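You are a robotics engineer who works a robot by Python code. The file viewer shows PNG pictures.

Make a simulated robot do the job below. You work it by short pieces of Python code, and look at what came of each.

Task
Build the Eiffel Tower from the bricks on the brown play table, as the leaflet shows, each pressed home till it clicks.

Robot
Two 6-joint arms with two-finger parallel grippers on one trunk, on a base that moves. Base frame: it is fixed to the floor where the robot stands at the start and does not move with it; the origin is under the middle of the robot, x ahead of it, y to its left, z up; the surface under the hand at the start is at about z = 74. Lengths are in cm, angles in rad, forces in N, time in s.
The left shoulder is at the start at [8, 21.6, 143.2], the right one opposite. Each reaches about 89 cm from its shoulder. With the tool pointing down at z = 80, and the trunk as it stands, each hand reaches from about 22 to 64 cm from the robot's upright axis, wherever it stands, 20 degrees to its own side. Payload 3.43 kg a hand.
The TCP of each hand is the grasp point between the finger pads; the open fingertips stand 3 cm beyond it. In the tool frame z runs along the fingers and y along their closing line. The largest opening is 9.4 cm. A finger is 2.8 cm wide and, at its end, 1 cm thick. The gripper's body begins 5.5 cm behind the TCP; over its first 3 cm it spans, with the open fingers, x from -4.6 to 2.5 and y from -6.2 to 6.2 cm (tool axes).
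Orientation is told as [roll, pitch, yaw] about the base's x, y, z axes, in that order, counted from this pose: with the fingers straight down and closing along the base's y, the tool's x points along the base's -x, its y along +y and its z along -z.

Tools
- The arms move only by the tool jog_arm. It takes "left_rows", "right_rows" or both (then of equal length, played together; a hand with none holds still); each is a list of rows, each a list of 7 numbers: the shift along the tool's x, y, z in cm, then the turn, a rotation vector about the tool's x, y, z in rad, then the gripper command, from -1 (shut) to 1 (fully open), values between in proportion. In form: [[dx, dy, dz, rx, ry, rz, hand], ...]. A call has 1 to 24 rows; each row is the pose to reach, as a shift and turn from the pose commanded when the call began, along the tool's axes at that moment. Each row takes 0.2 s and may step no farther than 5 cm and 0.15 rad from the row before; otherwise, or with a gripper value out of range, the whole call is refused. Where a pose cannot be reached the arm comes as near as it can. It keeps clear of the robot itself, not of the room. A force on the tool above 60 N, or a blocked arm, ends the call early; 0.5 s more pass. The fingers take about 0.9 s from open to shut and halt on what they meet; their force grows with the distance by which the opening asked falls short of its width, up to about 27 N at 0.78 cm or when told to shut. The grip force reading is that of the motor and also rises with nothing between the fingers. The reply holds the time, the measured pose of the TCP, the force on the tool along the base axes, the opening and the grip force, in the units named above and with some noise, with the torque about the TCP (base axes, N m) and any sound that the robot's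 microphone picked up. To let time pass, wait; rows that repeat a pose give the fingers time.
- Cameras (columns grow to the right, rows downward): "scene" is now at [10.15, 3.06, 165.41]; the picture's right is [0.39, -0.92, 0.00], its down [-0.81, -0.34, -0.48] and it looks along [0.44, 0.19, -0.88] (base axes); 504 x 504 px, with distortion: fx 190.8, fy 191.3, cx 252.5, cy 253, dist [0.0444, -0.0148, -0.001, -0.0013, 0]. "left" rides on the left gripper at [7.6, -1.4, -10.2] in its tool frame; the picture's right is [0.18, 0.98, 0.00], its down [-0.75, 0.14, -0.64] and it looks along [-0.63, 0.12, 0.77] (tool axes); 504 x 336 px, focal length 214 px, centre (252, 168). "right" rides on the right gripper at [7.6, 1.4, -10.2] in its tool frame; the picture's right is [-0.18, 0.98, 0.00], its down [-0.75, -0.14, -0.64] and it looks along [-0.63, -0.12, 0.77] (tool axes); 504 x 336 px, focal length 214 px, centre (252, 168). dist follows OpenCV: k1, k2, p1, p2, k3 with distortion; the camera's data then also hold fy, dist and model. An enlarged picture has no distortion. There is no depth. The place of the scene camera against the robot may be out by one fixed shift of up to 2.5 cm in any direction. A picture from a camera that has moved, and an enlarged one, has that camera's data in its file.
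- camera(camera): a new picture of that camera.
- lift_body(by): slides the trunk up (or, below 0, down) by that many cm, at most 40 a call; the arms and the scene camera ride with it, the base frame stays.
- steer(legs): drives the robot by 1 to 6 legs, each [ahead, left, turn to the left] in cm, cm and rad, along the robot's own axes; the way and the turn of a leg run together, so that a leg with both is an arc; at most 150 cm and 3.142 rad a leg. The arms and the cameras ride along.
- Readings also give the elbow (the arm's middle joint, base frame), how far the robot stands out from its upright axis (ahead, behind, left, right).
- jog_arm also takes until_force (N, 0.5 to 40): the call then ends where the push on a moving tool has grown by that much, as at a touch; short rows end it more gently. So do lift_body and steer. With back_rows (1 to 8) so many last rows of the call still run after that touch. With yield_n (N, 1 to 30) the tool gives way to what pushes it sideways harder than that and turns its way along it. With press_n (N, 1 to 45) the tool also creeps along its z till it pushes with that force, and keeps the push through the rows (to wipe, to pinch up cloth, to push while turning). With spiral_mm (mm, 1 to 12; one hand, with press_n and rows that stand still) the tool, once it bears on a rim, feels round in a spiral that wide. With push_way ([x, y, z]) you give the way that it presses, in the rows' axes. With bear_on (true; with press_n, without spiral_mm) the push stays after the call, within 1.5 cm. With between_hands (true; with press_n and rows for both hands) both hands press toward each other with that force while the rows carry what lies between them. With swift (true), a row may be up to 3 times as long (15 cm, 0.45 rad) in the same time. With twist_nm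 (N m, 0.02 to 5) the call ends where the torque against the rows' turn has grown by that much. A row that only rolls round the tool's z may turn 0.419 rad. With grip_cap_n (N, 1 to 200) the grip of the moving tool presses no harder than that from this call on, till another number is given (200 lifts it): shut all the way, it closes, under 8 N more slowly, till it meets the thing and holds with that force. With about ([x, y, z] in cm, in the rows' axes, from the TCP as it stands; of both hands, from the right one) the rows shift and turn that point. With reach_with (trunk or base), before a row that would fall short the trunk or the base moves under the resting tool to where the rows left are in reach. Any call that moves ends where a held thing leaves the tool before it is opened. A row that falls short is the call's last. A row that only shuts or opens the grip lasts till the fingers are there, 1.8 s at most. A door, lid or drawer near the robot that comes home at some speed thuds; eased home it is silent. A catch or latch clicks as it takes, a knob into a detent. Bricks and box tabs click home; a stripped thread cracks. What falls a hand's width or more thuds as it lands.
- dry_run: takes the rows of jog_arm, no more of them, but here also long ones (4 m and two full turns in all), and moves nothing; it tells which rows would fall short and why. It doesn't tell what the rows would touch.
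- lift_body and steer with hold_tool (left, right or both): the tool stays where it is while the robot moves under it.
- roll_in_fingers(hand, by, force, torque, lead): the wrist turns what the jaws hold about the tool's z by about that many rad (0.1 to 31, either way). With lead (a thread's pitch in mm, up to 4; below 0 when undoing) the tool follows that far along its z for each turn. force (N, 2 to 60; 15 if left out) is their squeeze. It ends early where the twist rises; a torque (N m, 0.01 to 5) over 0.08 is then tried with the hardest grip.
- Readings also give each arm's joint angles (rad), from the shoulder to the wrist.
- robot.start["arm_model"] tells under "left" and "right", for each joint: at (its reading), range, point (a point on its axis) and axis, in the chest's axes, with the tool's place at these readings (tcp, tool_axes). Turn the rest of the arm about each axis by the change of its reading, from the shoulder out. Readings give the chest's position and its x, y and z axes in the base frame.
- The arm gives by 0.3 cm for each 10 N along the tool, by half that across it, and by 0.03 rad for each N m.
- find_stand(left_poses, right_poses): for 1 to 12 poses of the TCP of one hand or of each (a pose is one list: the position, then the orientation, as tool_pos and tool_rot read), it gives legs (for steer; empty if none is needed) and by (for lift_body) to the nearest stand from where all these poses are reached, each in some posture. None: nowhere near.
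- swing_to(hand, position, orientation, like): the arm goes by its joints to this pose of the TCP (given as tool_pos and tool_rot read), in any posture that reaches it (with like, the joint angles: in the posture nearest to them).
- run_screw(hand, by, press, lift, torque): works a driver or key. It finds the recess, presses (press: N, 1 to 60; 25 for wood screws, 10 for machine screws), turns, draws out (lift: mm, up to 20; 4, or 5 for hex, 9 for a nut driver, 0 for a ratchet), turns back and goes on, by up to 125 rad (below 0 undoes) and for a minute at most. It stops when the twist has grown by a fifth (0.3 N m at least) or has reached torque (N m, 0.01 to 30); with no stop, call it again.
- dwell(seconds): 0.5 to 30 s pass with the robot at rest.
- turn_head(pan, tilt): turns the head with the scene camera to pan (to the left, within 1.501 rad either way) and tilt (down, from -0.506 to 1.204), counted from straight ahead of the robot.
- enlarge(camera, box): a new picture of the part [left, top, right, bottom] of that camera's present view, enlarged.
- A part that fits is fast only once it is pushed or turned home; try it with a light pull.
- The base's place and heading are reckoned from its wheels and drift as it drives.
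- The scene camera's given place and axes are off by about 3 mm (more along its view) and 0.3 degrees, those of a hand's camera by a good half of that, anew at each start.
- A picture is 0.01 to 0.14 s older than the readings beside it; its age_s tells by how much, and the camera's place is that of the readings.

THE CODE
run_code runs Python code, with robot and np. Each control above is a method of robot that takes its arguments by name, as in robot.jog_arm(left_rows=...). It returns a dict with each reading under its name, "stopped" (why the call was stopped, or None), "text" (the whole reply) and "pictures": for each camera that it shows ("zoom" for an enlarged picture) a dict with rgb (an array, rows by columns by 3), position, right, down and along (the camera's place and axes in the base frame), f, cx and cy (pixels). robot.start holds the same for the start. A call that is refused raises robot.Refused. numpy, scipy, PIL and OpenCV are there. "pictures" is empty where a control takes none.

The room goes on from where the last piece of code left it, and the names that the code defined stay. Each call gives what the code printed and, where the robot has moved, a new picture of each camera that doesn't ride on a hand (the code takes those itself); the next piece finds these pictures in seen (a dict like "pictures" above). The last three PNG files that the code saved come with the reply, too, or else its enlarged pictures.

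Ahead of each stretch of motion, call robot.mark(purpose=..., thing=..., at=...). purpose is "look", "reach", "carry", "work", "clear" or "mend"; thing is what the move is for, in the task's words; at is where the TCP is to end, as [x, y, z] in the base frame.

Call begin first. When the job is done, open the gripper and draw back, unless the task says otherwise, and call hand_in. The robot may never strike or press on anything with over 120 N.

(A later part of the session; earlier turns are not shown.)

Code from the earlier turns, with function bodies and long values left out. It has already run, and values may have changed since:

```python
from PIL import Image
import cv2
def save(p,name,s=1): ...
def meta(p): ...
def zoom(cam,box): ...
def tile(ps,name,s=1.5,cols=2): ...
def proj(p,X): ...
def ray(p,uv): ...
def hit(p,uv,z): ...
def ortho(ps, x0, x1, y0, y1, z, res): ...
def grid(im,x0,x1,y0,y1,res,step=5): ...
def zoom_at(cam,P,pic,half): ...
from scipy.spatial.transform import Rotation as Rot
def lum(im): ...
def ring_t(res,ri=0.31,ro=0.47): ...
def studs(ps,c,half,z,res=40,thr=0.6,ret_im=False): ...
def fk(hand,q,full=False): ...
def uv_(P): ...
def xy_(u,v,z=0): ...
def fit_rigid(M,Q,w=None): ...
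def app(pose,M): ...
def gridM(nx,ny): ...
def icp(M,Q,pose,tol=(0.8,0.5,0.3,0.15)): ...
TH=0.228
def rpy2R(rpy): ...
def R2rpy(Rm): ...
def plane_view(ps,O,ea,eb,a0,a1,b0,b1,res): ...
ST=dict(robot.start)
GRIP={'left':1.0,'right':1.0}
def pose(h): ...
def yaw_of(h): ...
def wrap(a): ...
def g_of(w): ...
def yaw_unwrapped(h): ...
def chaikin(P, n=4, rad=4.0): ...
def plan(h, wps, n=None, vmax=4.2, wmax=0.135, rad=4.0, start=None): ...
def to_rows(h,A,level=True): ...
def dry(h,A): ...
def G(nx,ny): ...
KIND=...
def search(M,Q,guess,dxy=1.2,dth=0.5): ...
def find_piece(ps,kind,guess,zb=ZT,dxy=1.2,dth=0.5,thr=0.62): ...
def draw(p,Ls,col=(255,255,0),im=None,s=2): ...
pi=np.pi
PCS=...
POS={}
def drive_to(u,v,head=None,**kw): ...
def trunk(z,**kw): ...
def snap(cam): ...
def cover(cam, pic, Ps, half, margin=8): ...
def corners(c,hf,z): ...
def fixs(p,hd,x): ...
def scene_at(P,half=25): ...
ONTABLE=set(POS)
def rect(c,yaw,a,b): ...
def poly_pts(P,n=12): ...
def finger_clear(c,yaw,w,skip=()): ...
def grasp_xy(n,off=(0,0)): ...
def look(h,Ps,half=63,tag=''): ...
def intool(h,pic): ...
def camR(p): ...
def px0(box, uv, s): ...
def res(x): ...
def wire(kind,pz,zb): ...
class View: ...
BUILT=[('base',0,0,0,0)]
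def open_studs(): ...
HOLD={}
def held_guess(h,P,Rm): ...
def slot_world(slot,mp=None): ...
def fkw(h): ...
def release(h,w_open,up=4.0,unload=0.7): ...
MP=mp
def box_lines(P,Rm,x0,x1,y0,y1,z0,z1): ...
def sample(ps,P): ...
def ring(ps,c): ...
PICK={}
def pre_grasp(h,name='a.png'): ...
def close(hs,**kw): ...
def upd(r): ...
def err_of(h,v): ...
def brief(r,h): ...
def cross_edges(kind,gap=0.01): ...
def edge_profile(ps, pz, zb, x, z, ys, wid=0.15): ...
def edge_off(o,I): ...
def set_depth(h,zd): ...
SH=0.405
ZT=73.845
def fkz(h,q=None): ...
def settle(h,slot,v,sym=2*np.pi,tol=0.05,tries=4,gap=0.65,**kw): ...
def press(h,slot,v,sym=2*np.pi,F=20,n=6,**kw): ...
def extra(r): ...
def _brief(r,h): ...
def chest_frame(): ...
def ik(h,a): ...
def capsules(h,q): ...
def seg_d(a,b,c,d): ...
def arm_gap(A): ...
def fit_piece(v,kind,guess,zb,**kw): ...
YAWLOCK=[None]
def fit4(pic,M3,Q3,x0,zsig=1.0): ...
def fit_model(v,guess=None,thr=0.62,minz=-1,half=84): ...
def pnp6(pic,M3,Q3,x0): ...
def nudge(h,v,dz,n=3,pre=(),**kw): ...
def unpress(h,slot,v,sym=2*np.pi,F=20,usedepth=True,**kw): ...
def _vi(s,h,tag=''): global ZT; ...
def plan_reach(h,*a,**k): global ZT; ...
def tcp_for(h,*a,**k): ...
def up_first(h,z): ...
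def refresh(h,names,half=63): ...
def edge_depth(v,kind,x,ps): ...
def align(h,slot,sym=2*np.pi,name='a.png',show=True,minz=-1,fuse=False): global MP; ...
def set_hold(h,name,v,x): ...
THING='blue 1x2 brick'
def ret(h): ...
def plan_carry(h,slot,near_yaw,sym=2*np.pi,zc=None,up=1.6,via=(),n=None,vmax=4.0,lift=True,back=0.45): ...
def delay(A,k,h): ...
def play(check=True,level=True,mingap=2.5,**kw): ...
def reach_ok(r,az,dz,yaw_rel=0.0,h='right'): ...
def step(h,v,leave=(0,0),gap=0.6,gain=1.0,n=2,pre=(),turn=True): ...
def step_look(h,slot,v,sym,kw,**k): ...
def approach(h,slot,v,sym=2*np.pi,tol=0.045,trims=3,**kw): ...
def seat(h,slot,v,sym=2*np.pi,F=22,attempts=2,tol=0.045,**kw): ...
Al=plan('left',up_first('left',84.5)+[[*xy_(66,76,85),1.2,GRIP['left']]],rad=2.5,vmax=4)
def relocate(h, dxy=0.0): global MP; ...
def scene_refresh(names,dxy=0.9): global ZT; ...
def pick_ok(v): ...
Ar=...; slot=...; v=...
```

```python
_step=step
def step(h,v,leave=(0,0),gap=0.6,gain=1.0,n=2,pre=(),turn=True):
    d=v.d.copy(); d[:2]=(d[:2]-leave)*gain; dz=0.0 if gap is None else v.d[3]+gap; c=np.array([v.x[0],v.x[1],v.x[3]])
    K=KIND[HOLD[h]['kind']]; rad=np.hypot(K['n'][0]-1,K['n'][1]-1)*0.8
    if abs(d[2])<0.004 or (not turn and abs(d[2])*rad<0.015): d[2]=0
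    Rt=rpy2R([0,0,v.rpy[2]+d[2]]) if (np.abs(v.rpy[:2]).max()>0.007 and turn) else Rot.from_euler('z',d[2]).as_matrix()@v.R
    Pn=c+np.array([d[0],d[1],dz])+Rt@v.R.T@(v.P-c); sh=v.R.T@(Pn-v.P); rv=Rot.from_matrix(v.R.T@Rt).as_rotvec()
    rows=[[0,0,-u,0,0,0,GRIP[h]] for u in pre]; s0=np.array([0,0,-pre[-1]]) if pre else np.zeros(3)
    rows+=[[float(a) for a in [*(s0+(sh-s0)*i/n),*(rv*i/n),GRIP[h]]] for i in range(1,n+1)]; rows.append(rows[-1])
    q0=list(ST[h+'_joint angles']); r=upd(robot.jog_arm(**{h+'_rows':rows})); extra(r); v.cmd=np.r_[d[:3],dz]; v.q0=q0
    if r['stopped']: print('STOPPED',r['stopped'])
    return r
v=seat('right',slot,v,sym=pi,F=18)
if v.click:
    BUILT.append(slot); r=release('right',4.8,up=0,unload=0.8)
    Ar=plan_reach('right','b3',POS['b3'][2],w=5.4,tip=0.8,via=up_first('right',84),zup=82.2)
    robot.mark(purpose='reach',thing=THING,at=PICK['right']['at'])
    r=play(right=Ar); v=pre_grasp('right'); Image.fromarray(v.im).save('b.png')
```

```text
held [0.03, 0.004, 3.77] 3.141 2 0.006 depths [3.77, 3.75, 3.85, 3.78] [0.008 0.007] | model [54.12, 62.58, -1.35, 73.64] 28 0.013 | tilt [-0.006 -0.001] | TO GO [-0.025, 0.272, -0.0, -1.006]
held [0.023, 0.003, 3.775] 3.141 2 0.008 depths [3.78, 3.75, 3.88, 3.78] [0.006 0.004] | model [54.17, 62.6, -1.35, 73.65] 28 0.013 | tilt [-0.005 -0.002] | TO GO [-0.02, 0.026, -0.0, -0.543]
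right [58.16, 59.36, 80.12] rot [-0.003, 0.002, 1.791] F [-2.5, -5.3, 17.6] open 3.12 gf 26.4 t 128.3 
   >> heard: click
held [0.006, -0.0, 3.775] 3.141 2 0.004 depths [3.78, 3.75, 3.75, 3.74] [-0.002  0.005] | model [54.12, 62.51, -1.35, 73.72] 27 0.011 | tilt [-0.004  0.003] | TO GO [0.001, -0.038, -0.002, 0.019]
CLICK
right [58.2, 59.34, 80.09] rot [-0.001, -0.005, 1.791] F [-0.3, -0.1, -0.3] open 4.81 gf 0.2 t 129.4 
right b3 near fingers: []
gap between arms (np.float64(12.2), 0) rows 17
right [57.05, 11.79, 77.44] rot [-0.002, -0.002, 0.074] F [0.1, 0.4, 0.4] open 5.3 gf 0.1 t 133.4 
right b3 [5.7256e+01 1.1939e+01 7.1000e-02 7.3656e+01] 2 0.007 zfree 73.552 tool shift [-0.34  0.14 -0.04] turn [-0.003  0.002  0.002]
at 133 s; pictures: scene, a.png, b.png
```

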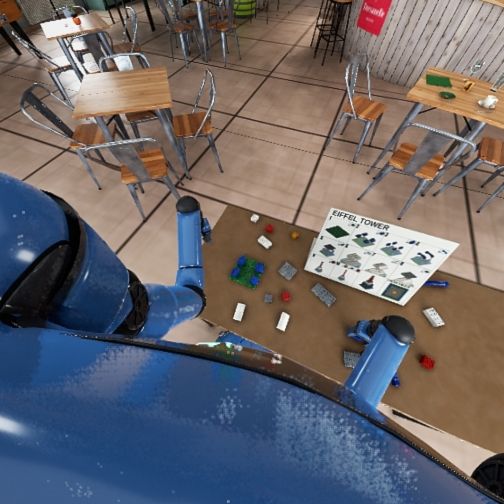

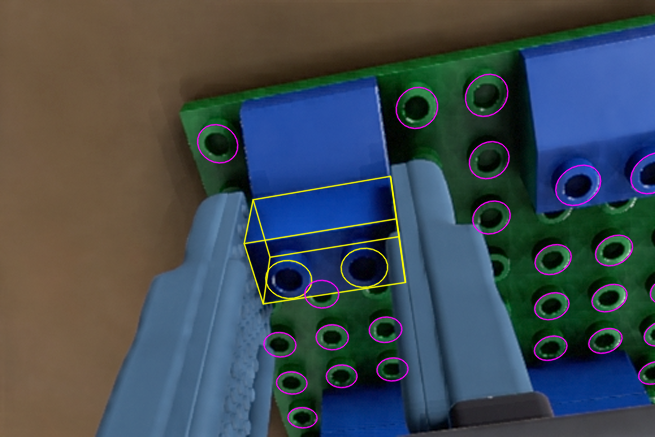

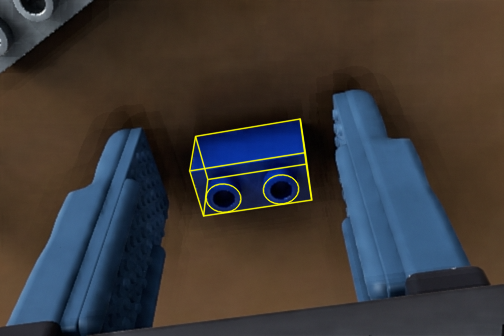

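```python
r=close(['right'])
slot=('b12',4.0,-3.2,2.56,0.0)
Ar=plan_carry('right',slot,1.8,sym=pi,zc=83.8)
robot.mark(purpose='carry',thing=THING,at=HOLD['right']['at'])
r=play(right=Ar)
v=align('right',slot,sym=pi,fuse=True)
if np.hypot(*v.d[:2])<1.2: v=seat('right',slot,v,sym=pi,F=18)
```

```text
right [57.34, 11.84, 77.46] rot [0.006, 0.0, 0.063] F [0.4, -0.2, 0.4] open 3.06 gf 27.2 t 134.7 
   fit [5.7322e+01 1.1795e+01 6.6000e-02 7.3657e+01] 2 0.007 zfree 73.555
hold right b3 [ 0.038 -0.038  3.795] 0.0
to [51.82 57.94 81.66  1.79] via z 83.8
gap between arms (np.float64(11.4), 16) rows 17
right [51.78, 57.6, 81.5] rot [-0.002, 0.005, 1.795] F [-0.3, -0.7, -0.3] open 3.06 gf 27.2 t 138.5 
held [0.026, 0.002, 3.796] -0.001 2 0.014 depths [3.8, 3.78, 3.98, 3.78] [-0.005 -0.002] | model [54.08, 62.59, -1.35, 73.64] 19 0.017 | tilt [-0.004  0.004] | TO GO [0.114, 0.449, -0.006, -1.477]
held [0.032, 0.002, 3.797] -0.0 2 0.006 depths [3.8, 3.78, 3.88, 3.8] [0.003 0.002] | model [54.27, 62.62, -1.35, 73.74] 18 0.013 | tilt [-0.003  0.004] | TO GO [-0.128, 0.259, 0.005, -1.006]
held [0.029, 0.004, 3.801] -0.0 2 0.006 depths [3.81, 3.78, 3.89, 3.79] [0.001 0.003] | model [54.17, 62.55, -1.35, 73.7] 19 0.018 | tilt [-0.004  0.004] | TO GO [0.018, 0.042, 0.004, -0.71]
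held [0.034, 0.0, 3.791] -0.0 2 0.009 depths [3.8, 3.78, 3.92, 3.78] [-0.     0.004] | model [54.23, 62.61, -1.35, 73.7] 18 0.016 | tilt [-0.002  0.005] | TO GO [0.006, 0.079, 0.004, -0.511]
held [0.037, 0.003, 3.787] -0.0 2 0.004 depths [3.79, 3.78, 3.85, 3.79] [0.003 0.003] | model [54.25, 62.58, -1.35, 73.66] 19 0.016 | tilt [-0.002  0.005] | TO GO [0.027, 0.029, 0.005, -0.53]
right [51.92, 58.02, 80.02] rot [0.0, 0.002, 1.787] F [-3.1, -4.5, 18.2] open 3.06 gf 27.3 t 142.7 
   >> heard: click
held [0.043, 0.0, 3.787] -0.0 2 0.009 depths [3.79, 3.78, 3.92, 3.81] [0.015 0.009] | model [54.17, 62.6, -1.35, 73.71] 18 0.018 | tilt [-0.001  0.001] | TO GO [-0.012, -0.013, 0.002, -0.003]
CLICK
at 143 s; pictures: scene, g.png, a.png
```

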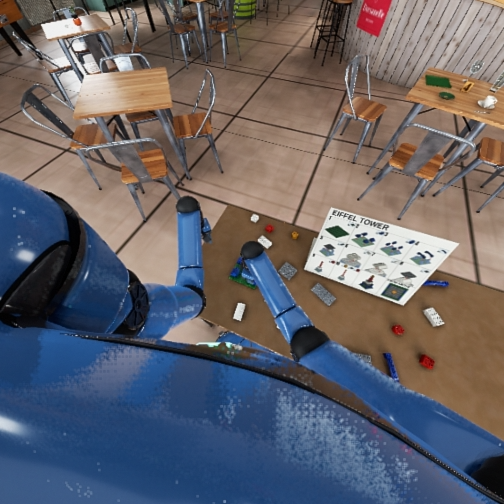

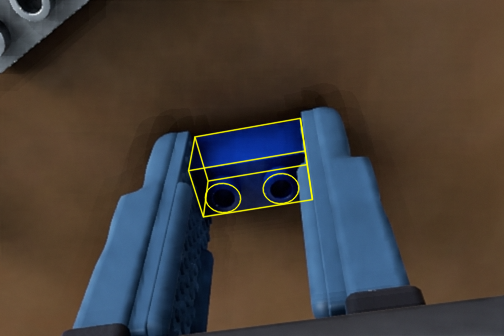

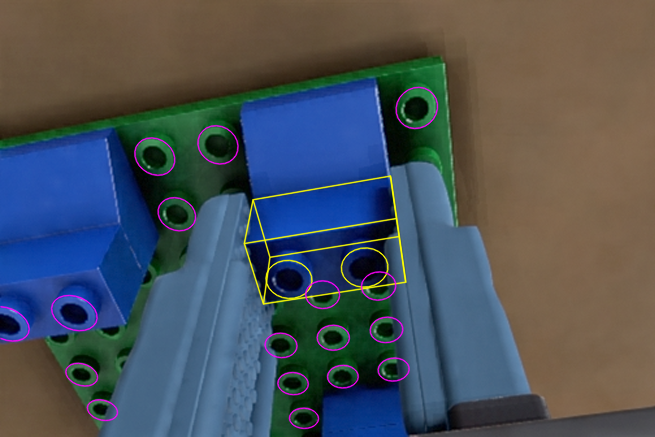

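```python
BUILT.append(slot); r=release('right',4.4,up=0,unload=0.8)
THING='blue arch'
_edge_depth=edge_depth
def edge_depth(v,kind,x,ps): return None if kind=='arch' else _edge_depth(v,kind,x,ps)
Ar=plan_reach('right','a1',POS['a1'][2],w=4.2,tip=0.75,via=up_first('right',84)+[[*xy_(62,5,83),0.9,g_of(4.2)]],zup=82.0)
robot.mark(purpose='reach',thing=THING,at=PICK['right']['at'])
r=play(right=Ar); v=pre_grasp('right'); Image.fromarray(cv2.resize(v.im,None,fx=1.5,fy=1.5)).save('b.png')
refresh('right',['p1','r2'])
```

```text
right [51.88, 57.99, 80.0] rot [0.0, 0.002, 1.786] F [0.7, -0.1, 0.1] open 4.36 gf 0.1 t 143.8 
right a1 near fingers: [('p1', 2.31)]
gap between arms (np.float64(10.9), 0) rows 19
right [54.09, -1.61, 77.52] rot [0.003, 0.006, 0.629] F [-0.3, -0.7, 0.4] open 4.28 gf 0.1 t 148.0 
right a1 [54.262 -1.488  0.625 73.626] 6 0.003 zfree 73.62 tool shift [-0.29 -0.07  0.28] turn [ 0.002 -0.005  0.004]
  refresh p1 True [49.69  8.79  0.46 73.63] 18 0.004 [0.48 0.76 0.  ]
  refresh r2 False [ 6.377e+01 -1.258e+01 -7.000e-02  7.370e+01] 2 0.004 [ 0.08 -0.39  0.  ]
at 148 s; pictures: scene, b.png
```

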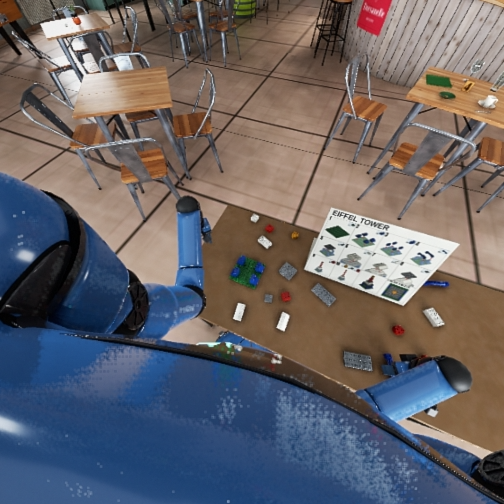

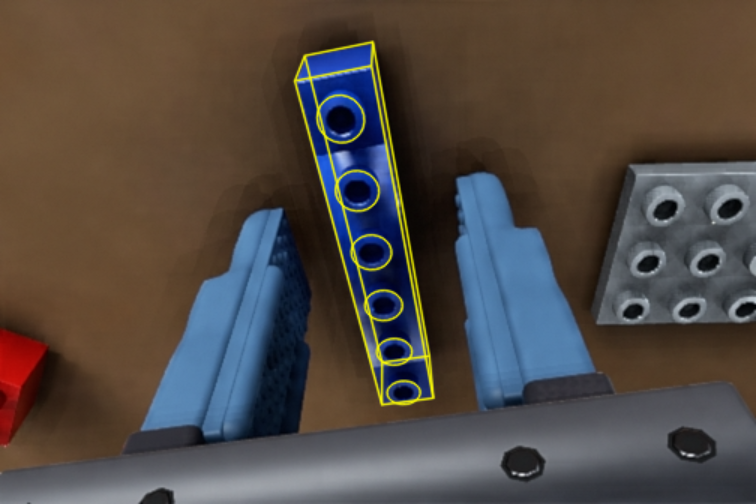

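```python
POS['r2']=np.array([63.77,-11.4,-0.07]) if False else POS['r2']
r=close(['right'])
slot=('arch',0.0,4.0,4.48,0.0)
Ar=plan_carry('right',slot,1.8,sym=pi,zc=85.5,via=[[*xy_(62,5,84),0.95,-1]])
robot.mark(purpose='carry',thing=THING,at=HOLD['right']['at'])
r=play(right=Ar)
v=align('right',slot,sym=pi,fuse=True)
```

```text
right [54.36, -1.5, 77.3] rot [-0.005, -0.002, 0.631] F [0.6, 0.1, -0.7] open 1.44 gf 27.4 t 149.4 
   fit [54.423 -1.537  0.631 73.596] 3 0.012 zfree 73.502
hold right a1 [ 0.006 -0.019  3.707] 0.0
to [58.06 63.46 83.49  1.79] via z 85.5
gap between arms (np.float64(9.3), 19) rows 20
right [58.53, 62.84, 83.74] rot [-0.003, 0.0, 1.781] F [-0.3, 0.4, -0.6] open 1.44 gf 27.3 t 153.7 
held [-0.025, 0.001, 3.71] 0.001 3 0.017 depths [3.71, 3.65, 3.85] None | model [54.17, 62.64, -1.36, 73.69] 34 0.012 | tilt [-0.004 -0.001] | TO GO [-0.467, 0.683, 0.005, -1.868]
at 154 s; pictures: scene, g.png, a.png
```

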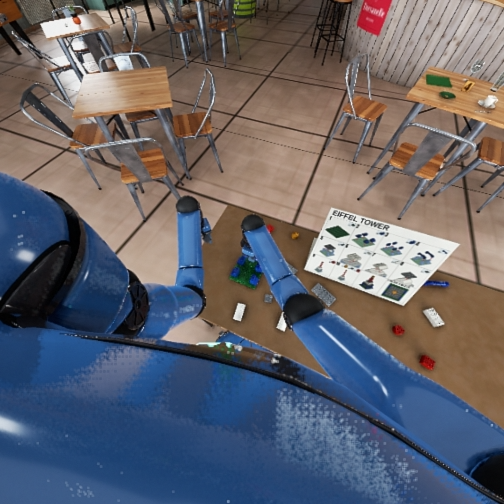

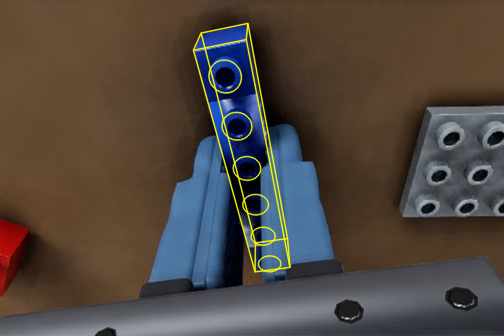

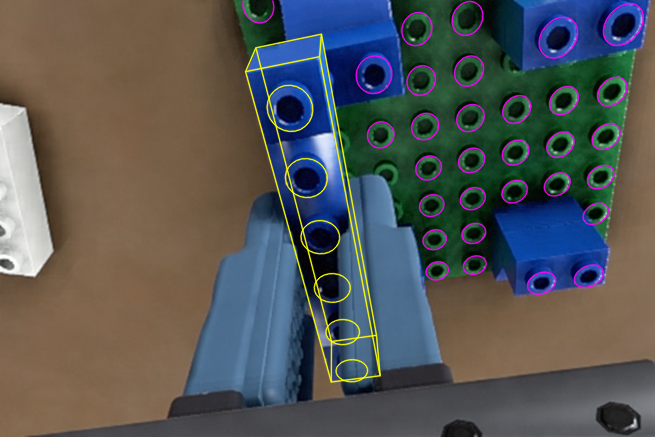

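```python
ims=[]
for (vv,ff) in ((-12,0.72),(19,0.43),(9,0.43),(-1,0.15)):
    P=xy_(78.2+15.4*ff,vv,74.3+26.4*ff); ims.append(scene_at(P,21))
tile(ims,'a.png',1.3)
```

```text
at 154 s; pictures: a.png
```

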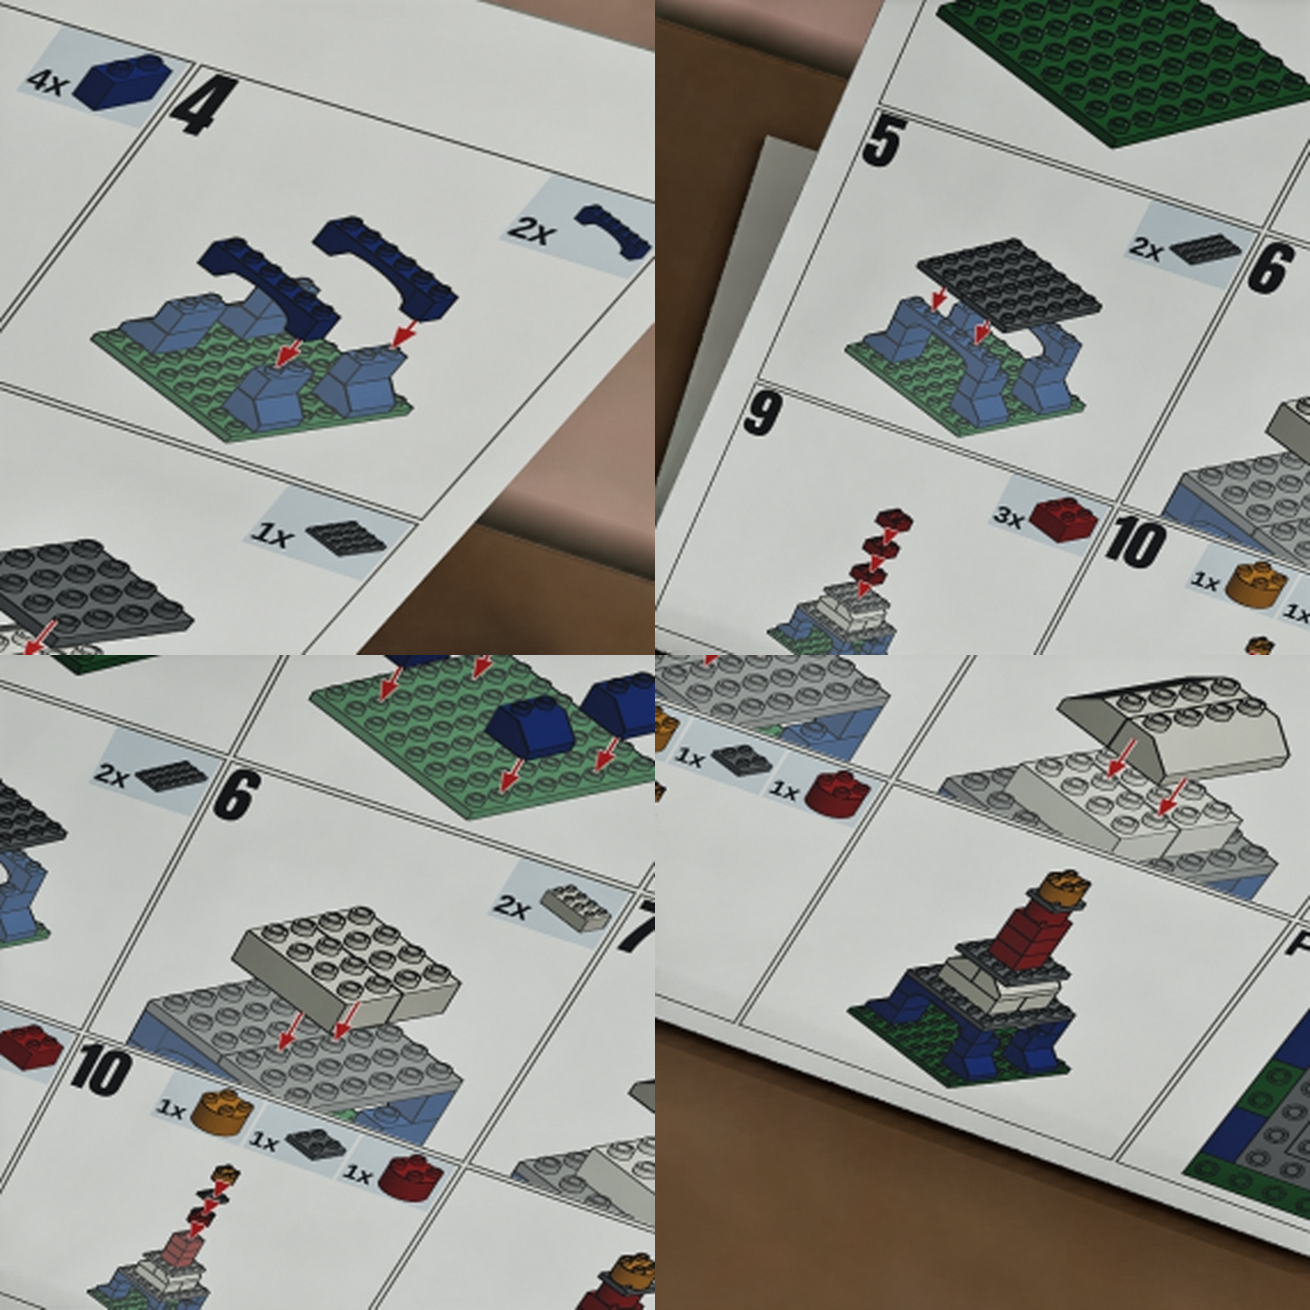

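```python
v=seat('right',slot,v,sym=pi,F=20)
```

```text
held [-0.023, -0.002, 3.713] 0.0 3 0.014 depths [3.72, 3.65, 3.81] None | model [54.12, 62.6, -1.36, 73.69] 33 0.011 | tilt [-0.003 -0.002] | TO GO [-0.134, 0.189, -0.003, -0.966]
held [-0.035, -0.003, 3.719] 0.0 3 0.014 depths [3.73, 3.65, 3.82] None | model [54.22, 62.61, -1.36, 73.59] 34 0.014 | tilt [-0.002  0.   ] | TO GO [0.01, 0.004, -0.004, -0.578]
right [58.35, 63.46, 81.8] rot [-0.006, -0.002, 1.789] F [-1.5, -6.2, 20.9] open 1.44 gf 27.0 t 156.7 
   >> heard: click
held [-0.029, 0.0, 3.719] 0.0 2 0.0 depths [3.73, 3.65, 3.72] None | model [54.29, 62.55, -1.35, 73.62] 33 0.01 | tilt [-0.006 -0.003] | TO GO [-0.016, -0.03, 0.0, 0.05]
CLICK
at 157 s; pictures: scene, a.png
```

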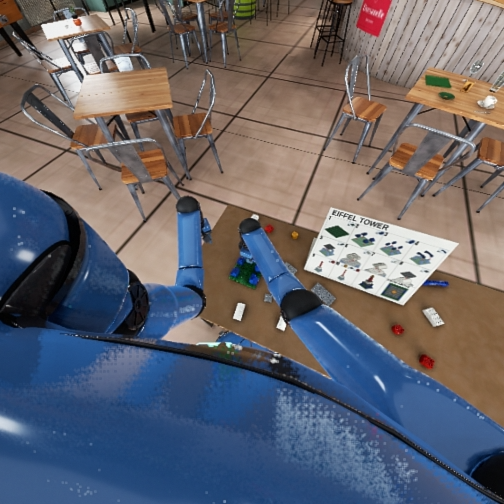

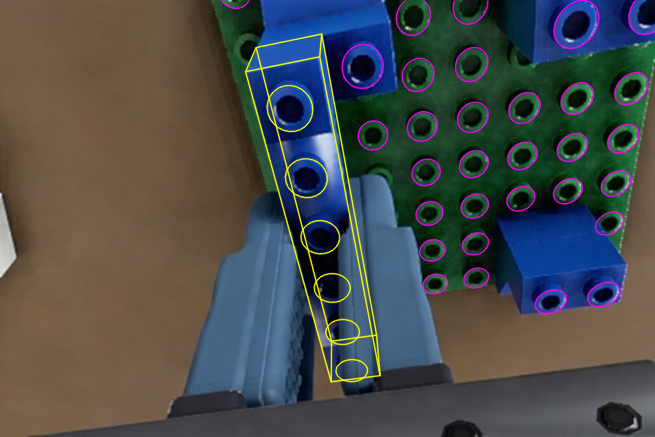

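```python
BUILT.append(slot); r=release('right',3.6,up=0,unload=0.9)
b=uv_(ST['robot x, y, heading'][:2]); print(b)
Ar=plan('right',up_first('right',86)+[[*xy_(b[0]+41,b[1]-16,86.5),2.1,g_of(4.4)]],rad=2.5,vmax=4)
Al=plan('left',[[*xy_(b[0]+34,b[1]+36,86.8),0.2,g_of(6.5)],[*xy_(b[0]+27,b[1]+22,86.8),-1.0,g_of(7.4)]],rad=6,vmax=4)
robot.mark(purpose='reach',thing=THING,at=[*POS['a2'][:2].round(1),77.4])
r=play(left=Al,right=Ar)
r=drive_to(28.5,-16.5,TH); print(ST['stands out'],ST['left_tool_pos'],ST['right_tool_pos'],ST['trunk travel left (down, up)'])
scene_refresh(['a2','w2','r2','rr','p1','p2','p44','r1','p22','ws1'],dxy=1.5)
tile([snap('left'),snap('right')],'a.png',1)
```

```text
right [58.35, 63.45, 81.77] rot [-0.006, -0.002, 1.789] F [0.3, -1.0, -0.1] open 3.54 gf 0.1 t 157.8 
[24.45258346 29.19863801]
gap between arms (np.float64(9.1), 0) rows 18
left [38.53, 61.55, 86.85] rot [0.003, -0.005, -0.998] F [0.7, -0.1, 0.1] open 7.35 gf 0.1 t 162.3 
right [60.4, 27.55, 86.44] rot [0.003, -0.003, 2.102] F [0.6, 0.1, -1.0] open 4.38 gf 0.1 t 162.3 
leg [ 4.210e+00 -4.567e+01  1.000e-02] -> [32.07, -8.79, 0.231] [ 29.3 -15.8] None
[45.9, 36.9, 35.9, 33.8] [52.59, 18.91, 86.74] [74.94, -14.82, 86.6] [-68.2, 15.8]
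  scene a2 True (array([98.2 , -7.79, -1.01]), array([0.32, 0.27, 0.  ]))
  scene w2 True (array([ 80.91, -10.18,   0.9 ]), array([-1.1 ,  0.42,  0.01]))
  scene r2 False 
  scene rr True (array([68.8 ,  0.84, -0.38]), array([ 0.17,  0.48, -0.  ]))
  scene p1 True (array([49.6 ,  9.26,  0.46]), array([-0.09,  0.47,  0.  ]))
  scene p2 False 
  scene p44 True (array([65.38, 48.2 , -0.11]), array([ 0.08,  0.68, -0.  ]))
  scene r1 True (array([54.45, 42.76, -0.72]), array([ 0.05,  0.76, -0.  ]))
  scene p22 True (array([49.44, 48.5 ,  0.45]), array([ 0.02,  0.81, -0.  ]))
  scene ws1 True (array([45.15, 38.35, -1.37]), array([ 0.01,  0.83, -0.  ]))
at 165 s; pictures: scene, a.png
```

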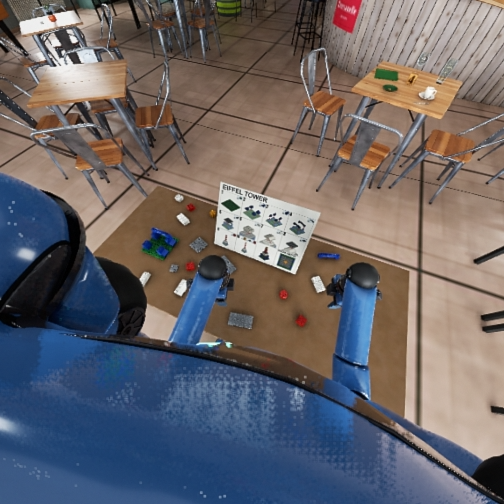

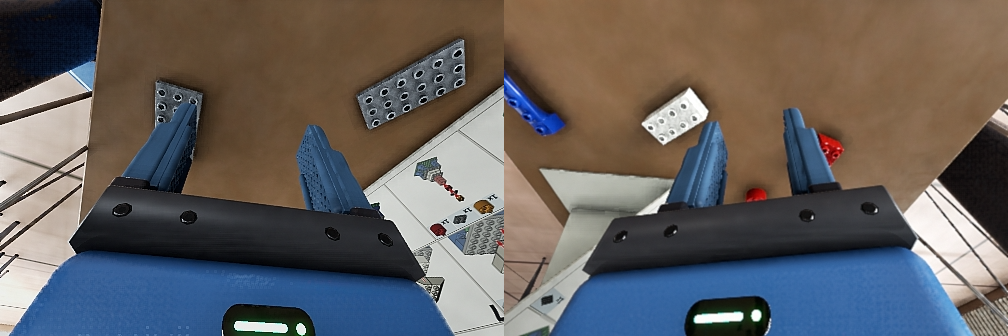

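```python
POS['w2']=np.array([82.2,-10.0,0.9])
Ar=plan_reach('right','a2',POS['a2'][2]+pi,w=4.4,tip=0.75,zup=82.0)
Al=plan_reach('left','p1',POS['p1'][2]-pi/2,w=7.2,tip=0.3,hover=0.6,zup=81.5,n=len(Ar))
r=play(left=Al,right=Ar)
vr=pre_grasp('right'); vl=pre_grasp('left'); tile([vl.im,vr.im],'a.png',1.2)
```

```text
right a2 near fingers: []
left p1 near fingers: []
gap between arms (np.float64(23.2), 6) rows 10
left [49.74, 9.06, 77.69] rot [0.003, 0.0, -1.107] F [-0.5, 0.5, 0.8] open 7.27 gf 0.0 t 167.9 
right [98.32, -7.84, 77.2] rot [0.0, -0.004, 2.127] F [-0.2, -0.5, 0.0] open 4.38 gf 0.1 t 167.9 
right a2 [98.465 -7.602 -1.01  73.701] 5 0.009 zfree 73.701 tool shift [-0.13 -0.3  -0.26] turn [-0.001  0.005 -0.004]
left p1 [49.71   9.188  0.466 73.959] 18 0.007 zfree 73.962 tool shift [0.09 0.06 0.52] turn [ 0.003 -0.    -0.001]
at 168 s; pictures: scene, a.png
```

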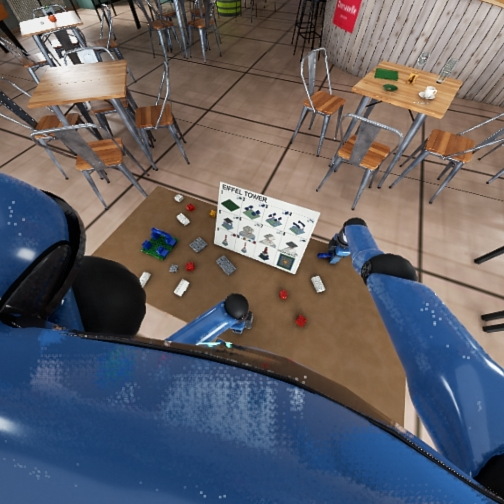

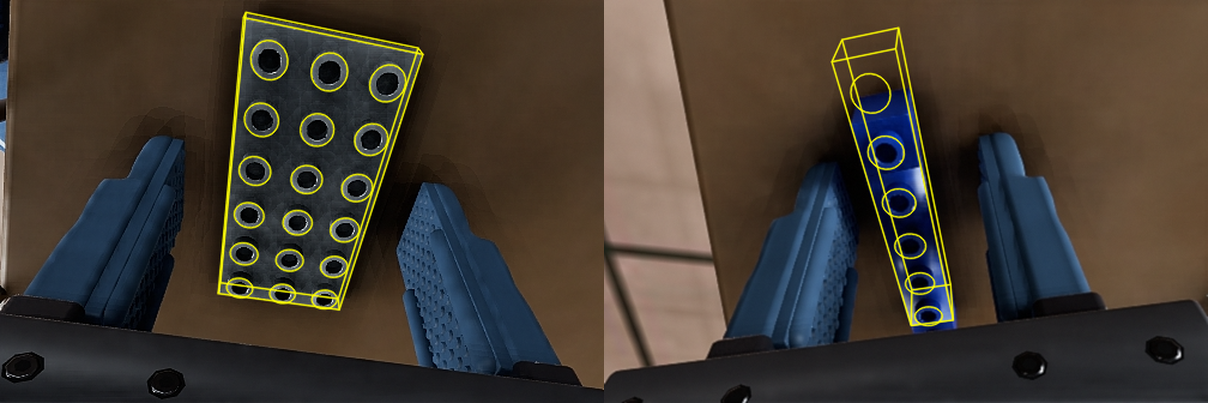

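```python
POS['a2']=np.array([97.62,-6.25,-1.01]); vr=pre_grasp('right')
r=close(['right'])
sh=vl.sh; g=GRIP['left']
rows=[[float(sh[0]),float(sh[1]),0.3,0,0,0,g]]+[[float(sh[0]),float(sh[1]),0.3+0.1*i,0,0,0,g] for i in range(1,9)]
robot.mark(purpose='reach',thing='grey 3x6 plate',at=PICK['left']['at'])
r=upd(robot.jog_arm(left_rows=rows,until_force=2.5)); brief(r,'left'); extra(r)
vl=pre_grasp('left'); print('depth now',vl.P[2]-vl.x[3]); tile([vl.im,vr.im],'a.png',1.2)
```

```text
right a2 [97.619 -6.247 -1.011 73.703] 5 0.008 zfree 73.704 tool shift [-1.73 -0.3  -0.26] turn [-0.001  0.005 -0.004]
right [97.5, -6.41, 77.58] rot [0.003, 0.004, 2.137] F [-0.5, -1.4, 1.3] open 1.45 gf 26.9 t 169.5 
   fit [97.537 -6.353 -1.006 73.678] 4 0.011 zfree 73.669
hold right a2 [-0.104 -0.017  3.971] 3.142
left [49.52, 9.3, 76.99] rot [0.001, 0.0, -1.107] F [-0.8, 0.7, 0.1] open 7.31 gf 0.1 t 171.8 stopped in row 9 (left hand): the force on the tool changed by as much as was asked; the commanded pose now lies on the row's line, as far along as the tool got
   >> stopped in row 9 (left hand): the force on the tool changed by as much as was asked; the commanded pose now lies on the row's line, as far along as the tool got
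left p1 [49.552  9.196  0.466 73.938] 18 0.007 zfree 73.94 tool shift [-0.02 -0.01 -0.18] turn [ 0.002  0.001 -0.001]
depth now 3.1168911111524835
at 172 s; pictures: scene, g.png, a.png
```

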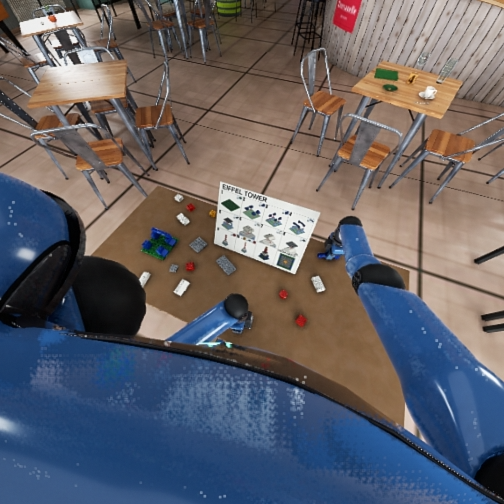

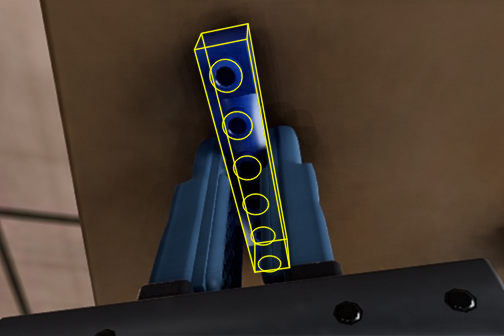

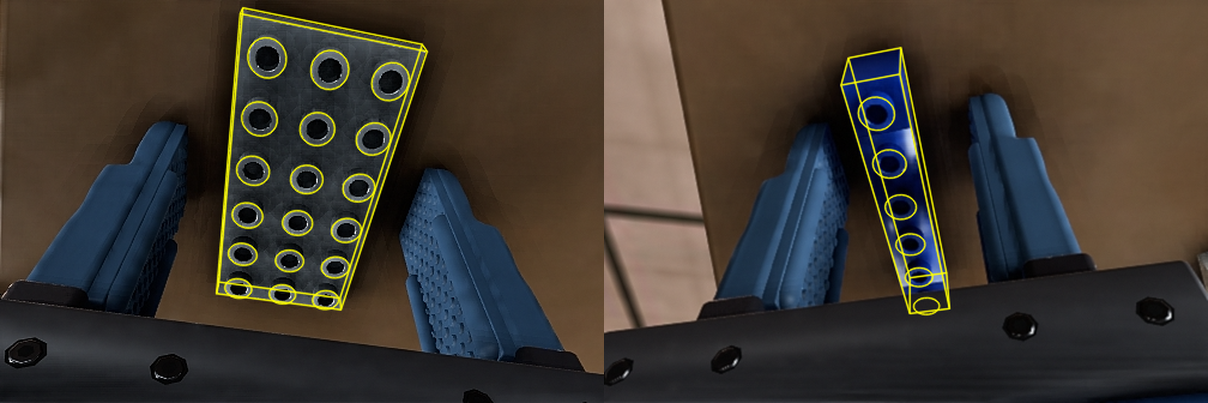

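```python
r=upd(robot.jog_arm(left_rows=[[0,0,-0.05,0,0,0,GRIP['left']],[0,0,-0.05,0,0,0,-1]])); GRIP['left']=-1; brief(r,'left'); extra(r)
def take_hold(h,name,guess,zb,free=True):
    v=View(h); k=PCS[name][0]; x,m,e=fit_piece(v,k,guess,zb,zsig=0.3); print('   fit',x.round(3),m,round(e,3)); set_hold(h,name,v,x)
    H=HOLD[h]; H['p']=v.R.T@(np.array([x[0],x[1],x[3]])-v.P); H['fixed']=True; ONTABLE.discard(name); print(H['p'].round(3)); return v
v=take_hold('left','p1',POS['p1'],73.94)
HOLD['right']['fixed']=True; set_depth('right',3.9)
b=uv_(ST['robot x, y, heading'][:2])
Ar=plan('right',up_first('right',82.5)+[[*xy_(b[0]+52,-31,84.5),2.0,-1],[*xy_(b[0]+40,b[1]-14,86.5),1.85,-1]],rad=2.5,vmax=4)
Al=plan('left',up_first('left',83)+[[*xy_(b[0]+33,b[1]+30,86.6),-0.3,-1],[*xy_(b[0]+37,b[1]+44,86.8),0.2,-1]],rad=3,vmax=4)
robot.mark(purpose='carry',thing=THING,at=[51,62,82])
r=play(left=Al,right=Ar)
print(ST['left_opening'],ST['right_opening']); tile([snap('left'),snap('right')],'a.png',1)
```

```text
left [49.56, 9.26, 77.01] rot [0.001, 0.0, -1.107] F [0.8, 0.0, 1.0] open 4.67 gf 26.6 t 173.2 
   fit [49.585  9.202  0.463 73.93 ] 18 0.008
hold left p1 [-1.400e-02 -3.000e-03  3.205e+00] 1.571
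[ 0.027 -0.01   3.139]
gap between arms (np.float64(23.9), 2) rows 13
left [58.22, 42.51, 86.9] rot [0.002, 0.005, 0.199] F [0.0, 0.4, -0.5] open 4.67 gf 27.5 t 176.3 
right [74.31, -13.39, 86.51] rot [-0.002, 0.005, 1.847] F [0.1, 0.6, 0.1] open 1.45 gf 26.8 t 176.3 
4.67 1.45
at 176 s; pictures: scene, a.png
```

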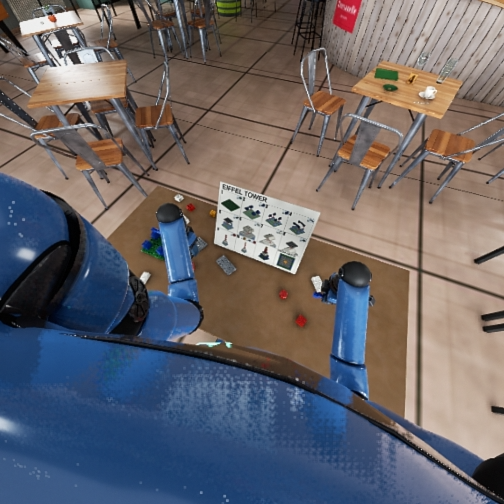

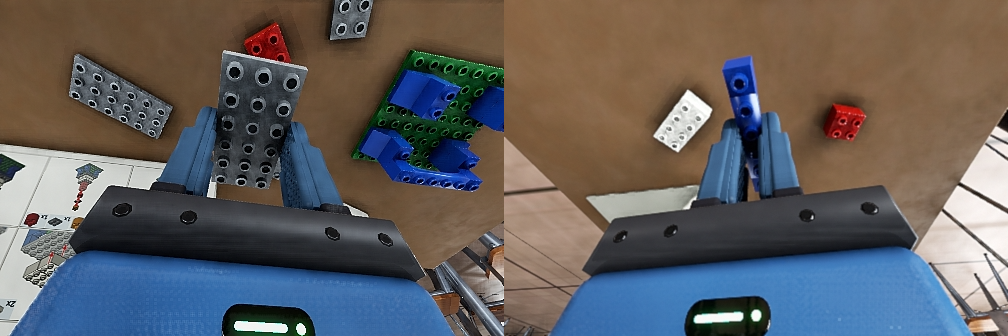

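```python
def refresh(h,names,dxy=0.8):
    v=View(h)
    for n in names:
        k=PCS[n][0]
        try:
            x,m,e=fit_piece(v,k,POS[n],ZT,zsig=0.03,dxy=dxy,dth=0.1)
            ok=m>=max(2,0.7*len(KIND[k]['st'])) and e<0.04
            print('  refresh',n,ok,x.round(2),m,round(e,3),(x[:3]-POS[n]).round(2))
            if ok: POS[n]=x[:3]
        except Exception as ex: print('  refresh',n,'not seen')
POS['r2']=np.array([63.9,-10.6,-0.07]); POS['w2']=np.array([82.0,-8.9,0.9])
refresh('right',['w2','r2'],dxy=1.2)
POS['p2']=POS['p2']+[0.05,0.75,0]; refresh('left',['p2'])
v=View('left'); MPa,mm,me=fit_model(v,guess=MP+[0.1,0.5,0,0]); YAWLOCK[0]=None; print(MPa,mm,me)
r=drive_to(27.6,31.3,TH); print(ST['left_tool_pos'],ST['right_tool_pos'],ST['trunk travel left (down, up)'])
scene_refresh(['p44','r1','p22','ws1','w1','or','r3','ws2'],dxy=1.1)
tile([snap('left'),snap('right')],'a.png',1)
```

```text
refresh w2 True [82.09 -8.81  0.9  73.69] 8 0.003 [ 0.09  0.09 -0.  ]
  refresh r2 True [ 6.405e+01 -1.047e+01 -7.000e-02  7.370e+01] 4 0.003 [0.15 0.13 0.  ]
  refresh p2 True [65.06 30.11 -0.22 73.86] 18 0.004 [ 0.1  -0.07 -0.  ]
[54.23059213 63.10228736 -1.35187412 73.93030575] 42 0.012469557528821227
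leg [-1.59 47.15 -0.  ] -> [19.8, 36.12, 0.234] [27.5 30.7] None
[45.62, 87.95, 86.93] [62.0, 32.23, 86.45] [-68.1, 15.9]
  scene p44 True (array([65.61, 47.43, -0.11]), array([ 0.23, -0.77,  0.  ]))
  scene r1 True (array([54.71, 41.94, -0.72]), array([ 0.26, -0.82, -0.  ]))
  scene p22 True (array([49.73, 47.6 ,  0.45]), array([ 0.29, -0.9 ,  0.  ]))
  scene ws1 True (array([45.45, 37.48, -1.37]), array([ 0.3 , -0.88,  0.  ]))
  scene w1 True (array([72.1 , 64.66,  1.42]), array([ 0.34, -0.07,  0.  ]))
  scene or True (array([84.12, 54.42,  0.13]), array([ 0.33, -0.12,  0.  ]))
  scene r3 True (array([80.3 , 67.31, -0.17]), array([ 0.34, -0.1 , -0.  ]))
  scene ws2 True (array([37.96, 54.27,  1.93]), array([ 0.31, -0.08, -0.  ]))
at 180 s; pictures: scene, a.png
```

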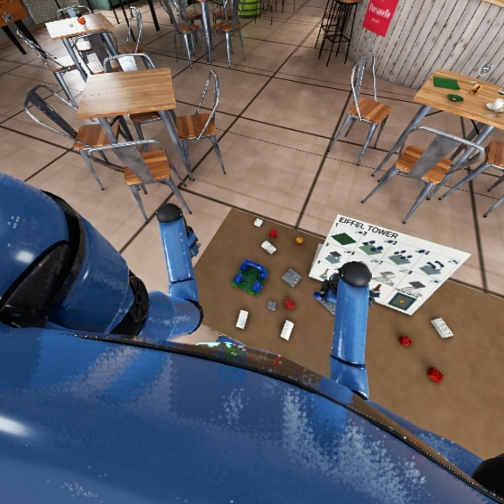

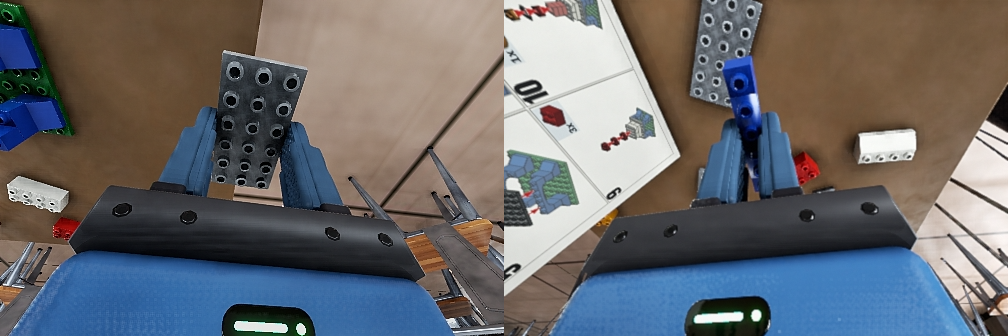

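```python
for n in ('w2','r2','p2'): POS[n]=POS[n]+[0.27,-0.85,0]
POS['rr']=np.array([68.77+0.33,0.51-0.09,-0.38])
MP=np.array([54.53,62.45,-1.35,73.7])
slot=('arch',0.0,-4.0,4.48,0.0)
Ar=plan_carry('right',slot,1.8,sym=pi,zc=85.8,lift=False)
robot.mark(purpose='carry',thing=THING,at=HOLD['right']['at'])
r=play(right=Ar)
v=align('right',slot,sym=pi,fuse=True)
```

```text
to [50.63 61.52 83.68  1.79] via z 85.8
gap between arms (np.float64(11.2), 10) rows 11
right [50.95, 60.87, 83.59] rot [0.002, -0.001, 1.789] F [0.4, -0.2, -0.5] open 1.45 gf 27.4 t 182.4 
held [-0.031, 0.0, 3.899] -3.142 3 0.012 depths [4.03, 3.83, 3.84] None | model [54.55, 62.6, -1.35, 73.78] 33 0.013 | tilt [ 0.001 -0.001] | TO GO [-0.292, 0.844, -0.001, -1.364]
at 182 s; pictures: scene, a.png
```

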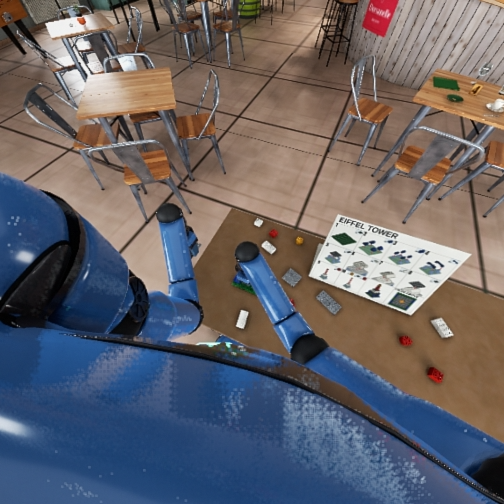

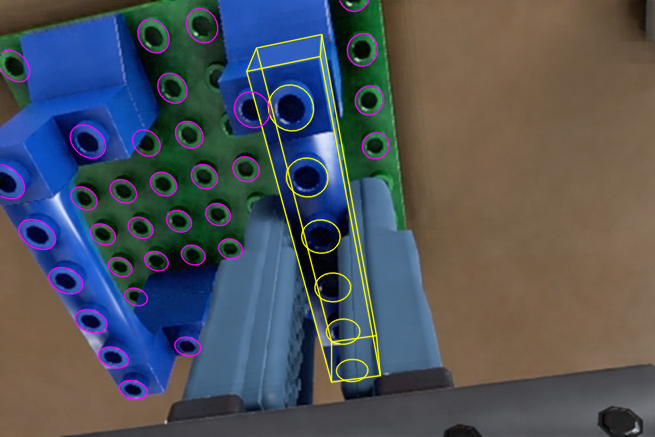

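```python
set_depth('right',3.84); v=align('right',slot,sym=pi,fuse=True,show=False)
v=seat('right',slot,v,sym=pi,F=20)
```

```text
held [-0.001, 0.004, 3.84] 3.142 2 0.01 depths [4.03, 3.83, 3.99] None | model [54.55, 62.6, -1.35, 73.78] 32 0.011 | tilt [ 0.001 -0.001] | TO GO [-0.294, 0.873, -0.001, -1.424]
held [0.004, 0.001, 3.841] 3.14 3 0.021 depths [4.03, 3.83, 4.03] None | model [54.45, 62.6, -1.35, 73.65] 35 0.013 | tilt [0.    0.001] | TO GO [-0.031, 0.095, -0.0, -1.211]
held [-0.007, 0.003, 3.841] -3.142 2 0.008 depths [4.03, 3.83, 3.96] None | model [54.44, 62.46, -1.35, 73.66] 35 0.013 | tilt [0.001 0.001] | TO GO [0.007, -0.064, -0.002, -0.668]
held [0.004, 0.001, 3.842] 3.14 3 0.018 depths [4.03, 3.83, 4.01] None | model [54.45, 62.45, -1.35, 73.75] 35 0.013 | tilt [0.001 0.   ] | TO GO [-0.0, -0.05, -0.0, -0.598]
held [0.002, 0.002, 3.842] 3.141 3 0.024 depths [4.03, 3.83, 4.06] None | model [54.37, 62.67, -1.35, 73.65] 35 0.014 | tilt [0.001 0.001] | TO GO [-0.073, 0.018, -0.0, -0.56]
held [0.003, 0.002, 3.843] 3.141 3 0.023 depths [4.03, 3.83, 4.06] None | model [54.39, 62.71, -1.35, 73.65] 34 0.013 | tilt [0.001 0.   ] | TO GO [0.042, 0.05, -0.0, -0.611]
right [50.54, 61.72, 82.05] rot [-0.001, 0.003, 1.788] F [-0.6, -5.4, 21.4] open 1.45 gf 27.6 t 186.8 
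   >> heard: click
held [-0.017, 0.006, 3.843] 3.141 2 0.009 depths [4.03, 3.83, 3.97] None | model [54.39, 62.58, -1.35, 73.77] 34 0.013 | tilt [-0.003  0.002] | TO GO [-0.008, -0.009, -0.001, -0.014]
CLICK
at 187 s; pictures: scene, a.png
```

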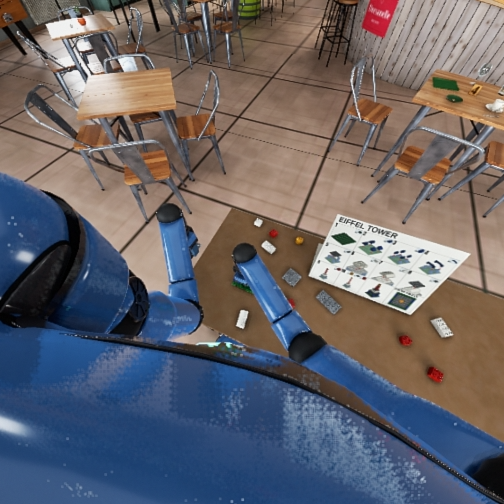

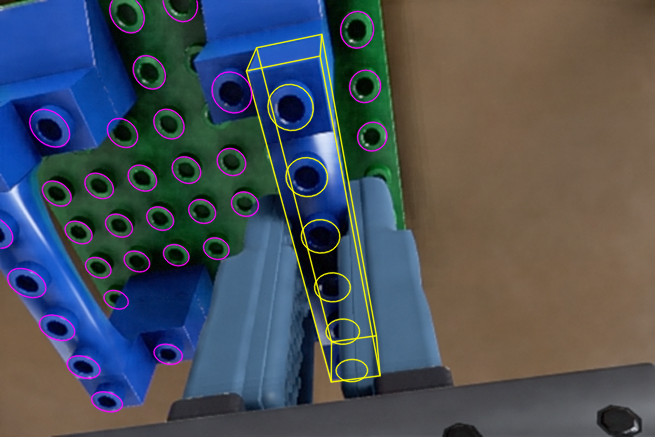

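```python
BUILT.append(slot); r=release('right',3.6,up=0,unload=0.9)
THING='grey 3x6 plate'
Ar=plan_reach('right','w2',POS['w2'][2]-pi/2,w=8.6,tip=0.85,via=up_first('right',86)+[[*xy_(66,-18,84),-0.3,g_of(8.6)]],zup=82.2)
slot=('p36',-2.4,0.0,6.4,0.0)
Al=delay(plan_carry('left',slot,0.22,sym=pi,zc=86.9,lift=False,n=10),9,'left')
robot.mark(purpose='carry',thing=THING,at=HOLD['left']['at'])
r=play(left=Al,right=Ar)
vr=pre_grasp('right'); Image.fromarray(vr.im).save('b.png')
v=align('left',slot,sym=pi,fuse=True)
```

```text
right [50.41, 61.67, 82.17] rot [0.001, 0.005, 1.788] F [-0.2, 0.1, -0.9] open 3.57 gf 0.1 t 187.9 
right w2 near fingers: []
to [53.9  64.94 84.98  0.22] via z 86.9
gap between arms (np.float64(10.8), 0) rows 25
left [53.25, 65.38, 84.94] rot [-0.003, 0.0, 0.212] F [0.1, -1.0, -0.6] open 4.67 gf 26.9 t 193.9 
right [82.15, -9.46, 77.61] rot [0.001, 0.002, -0.672] F [0.7, -1.0, -0.4] open 8.6 gf 0.0 t 193.9 
right w2 [82.254 -9.567  0.894 73.684] 8 0.006 zfree 73.682 tool shift [-0.23  0.02  0.08] turn [ 0.001 -0.001  0.004]
held [0.031, -0.003, 3.139] 1.571 18 0.01 depths [3.21, 3.22, 3.14, 3.15] [0.013 0.007] | model [54.44, 62.56, -1.35, 73.81] 23 0.011 | tilt [-0.003 -0.001] | TO GO [0.725, -0.52, 0.004, -1.59]
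at 194 s; pictures: scene, b.png, a.png
```

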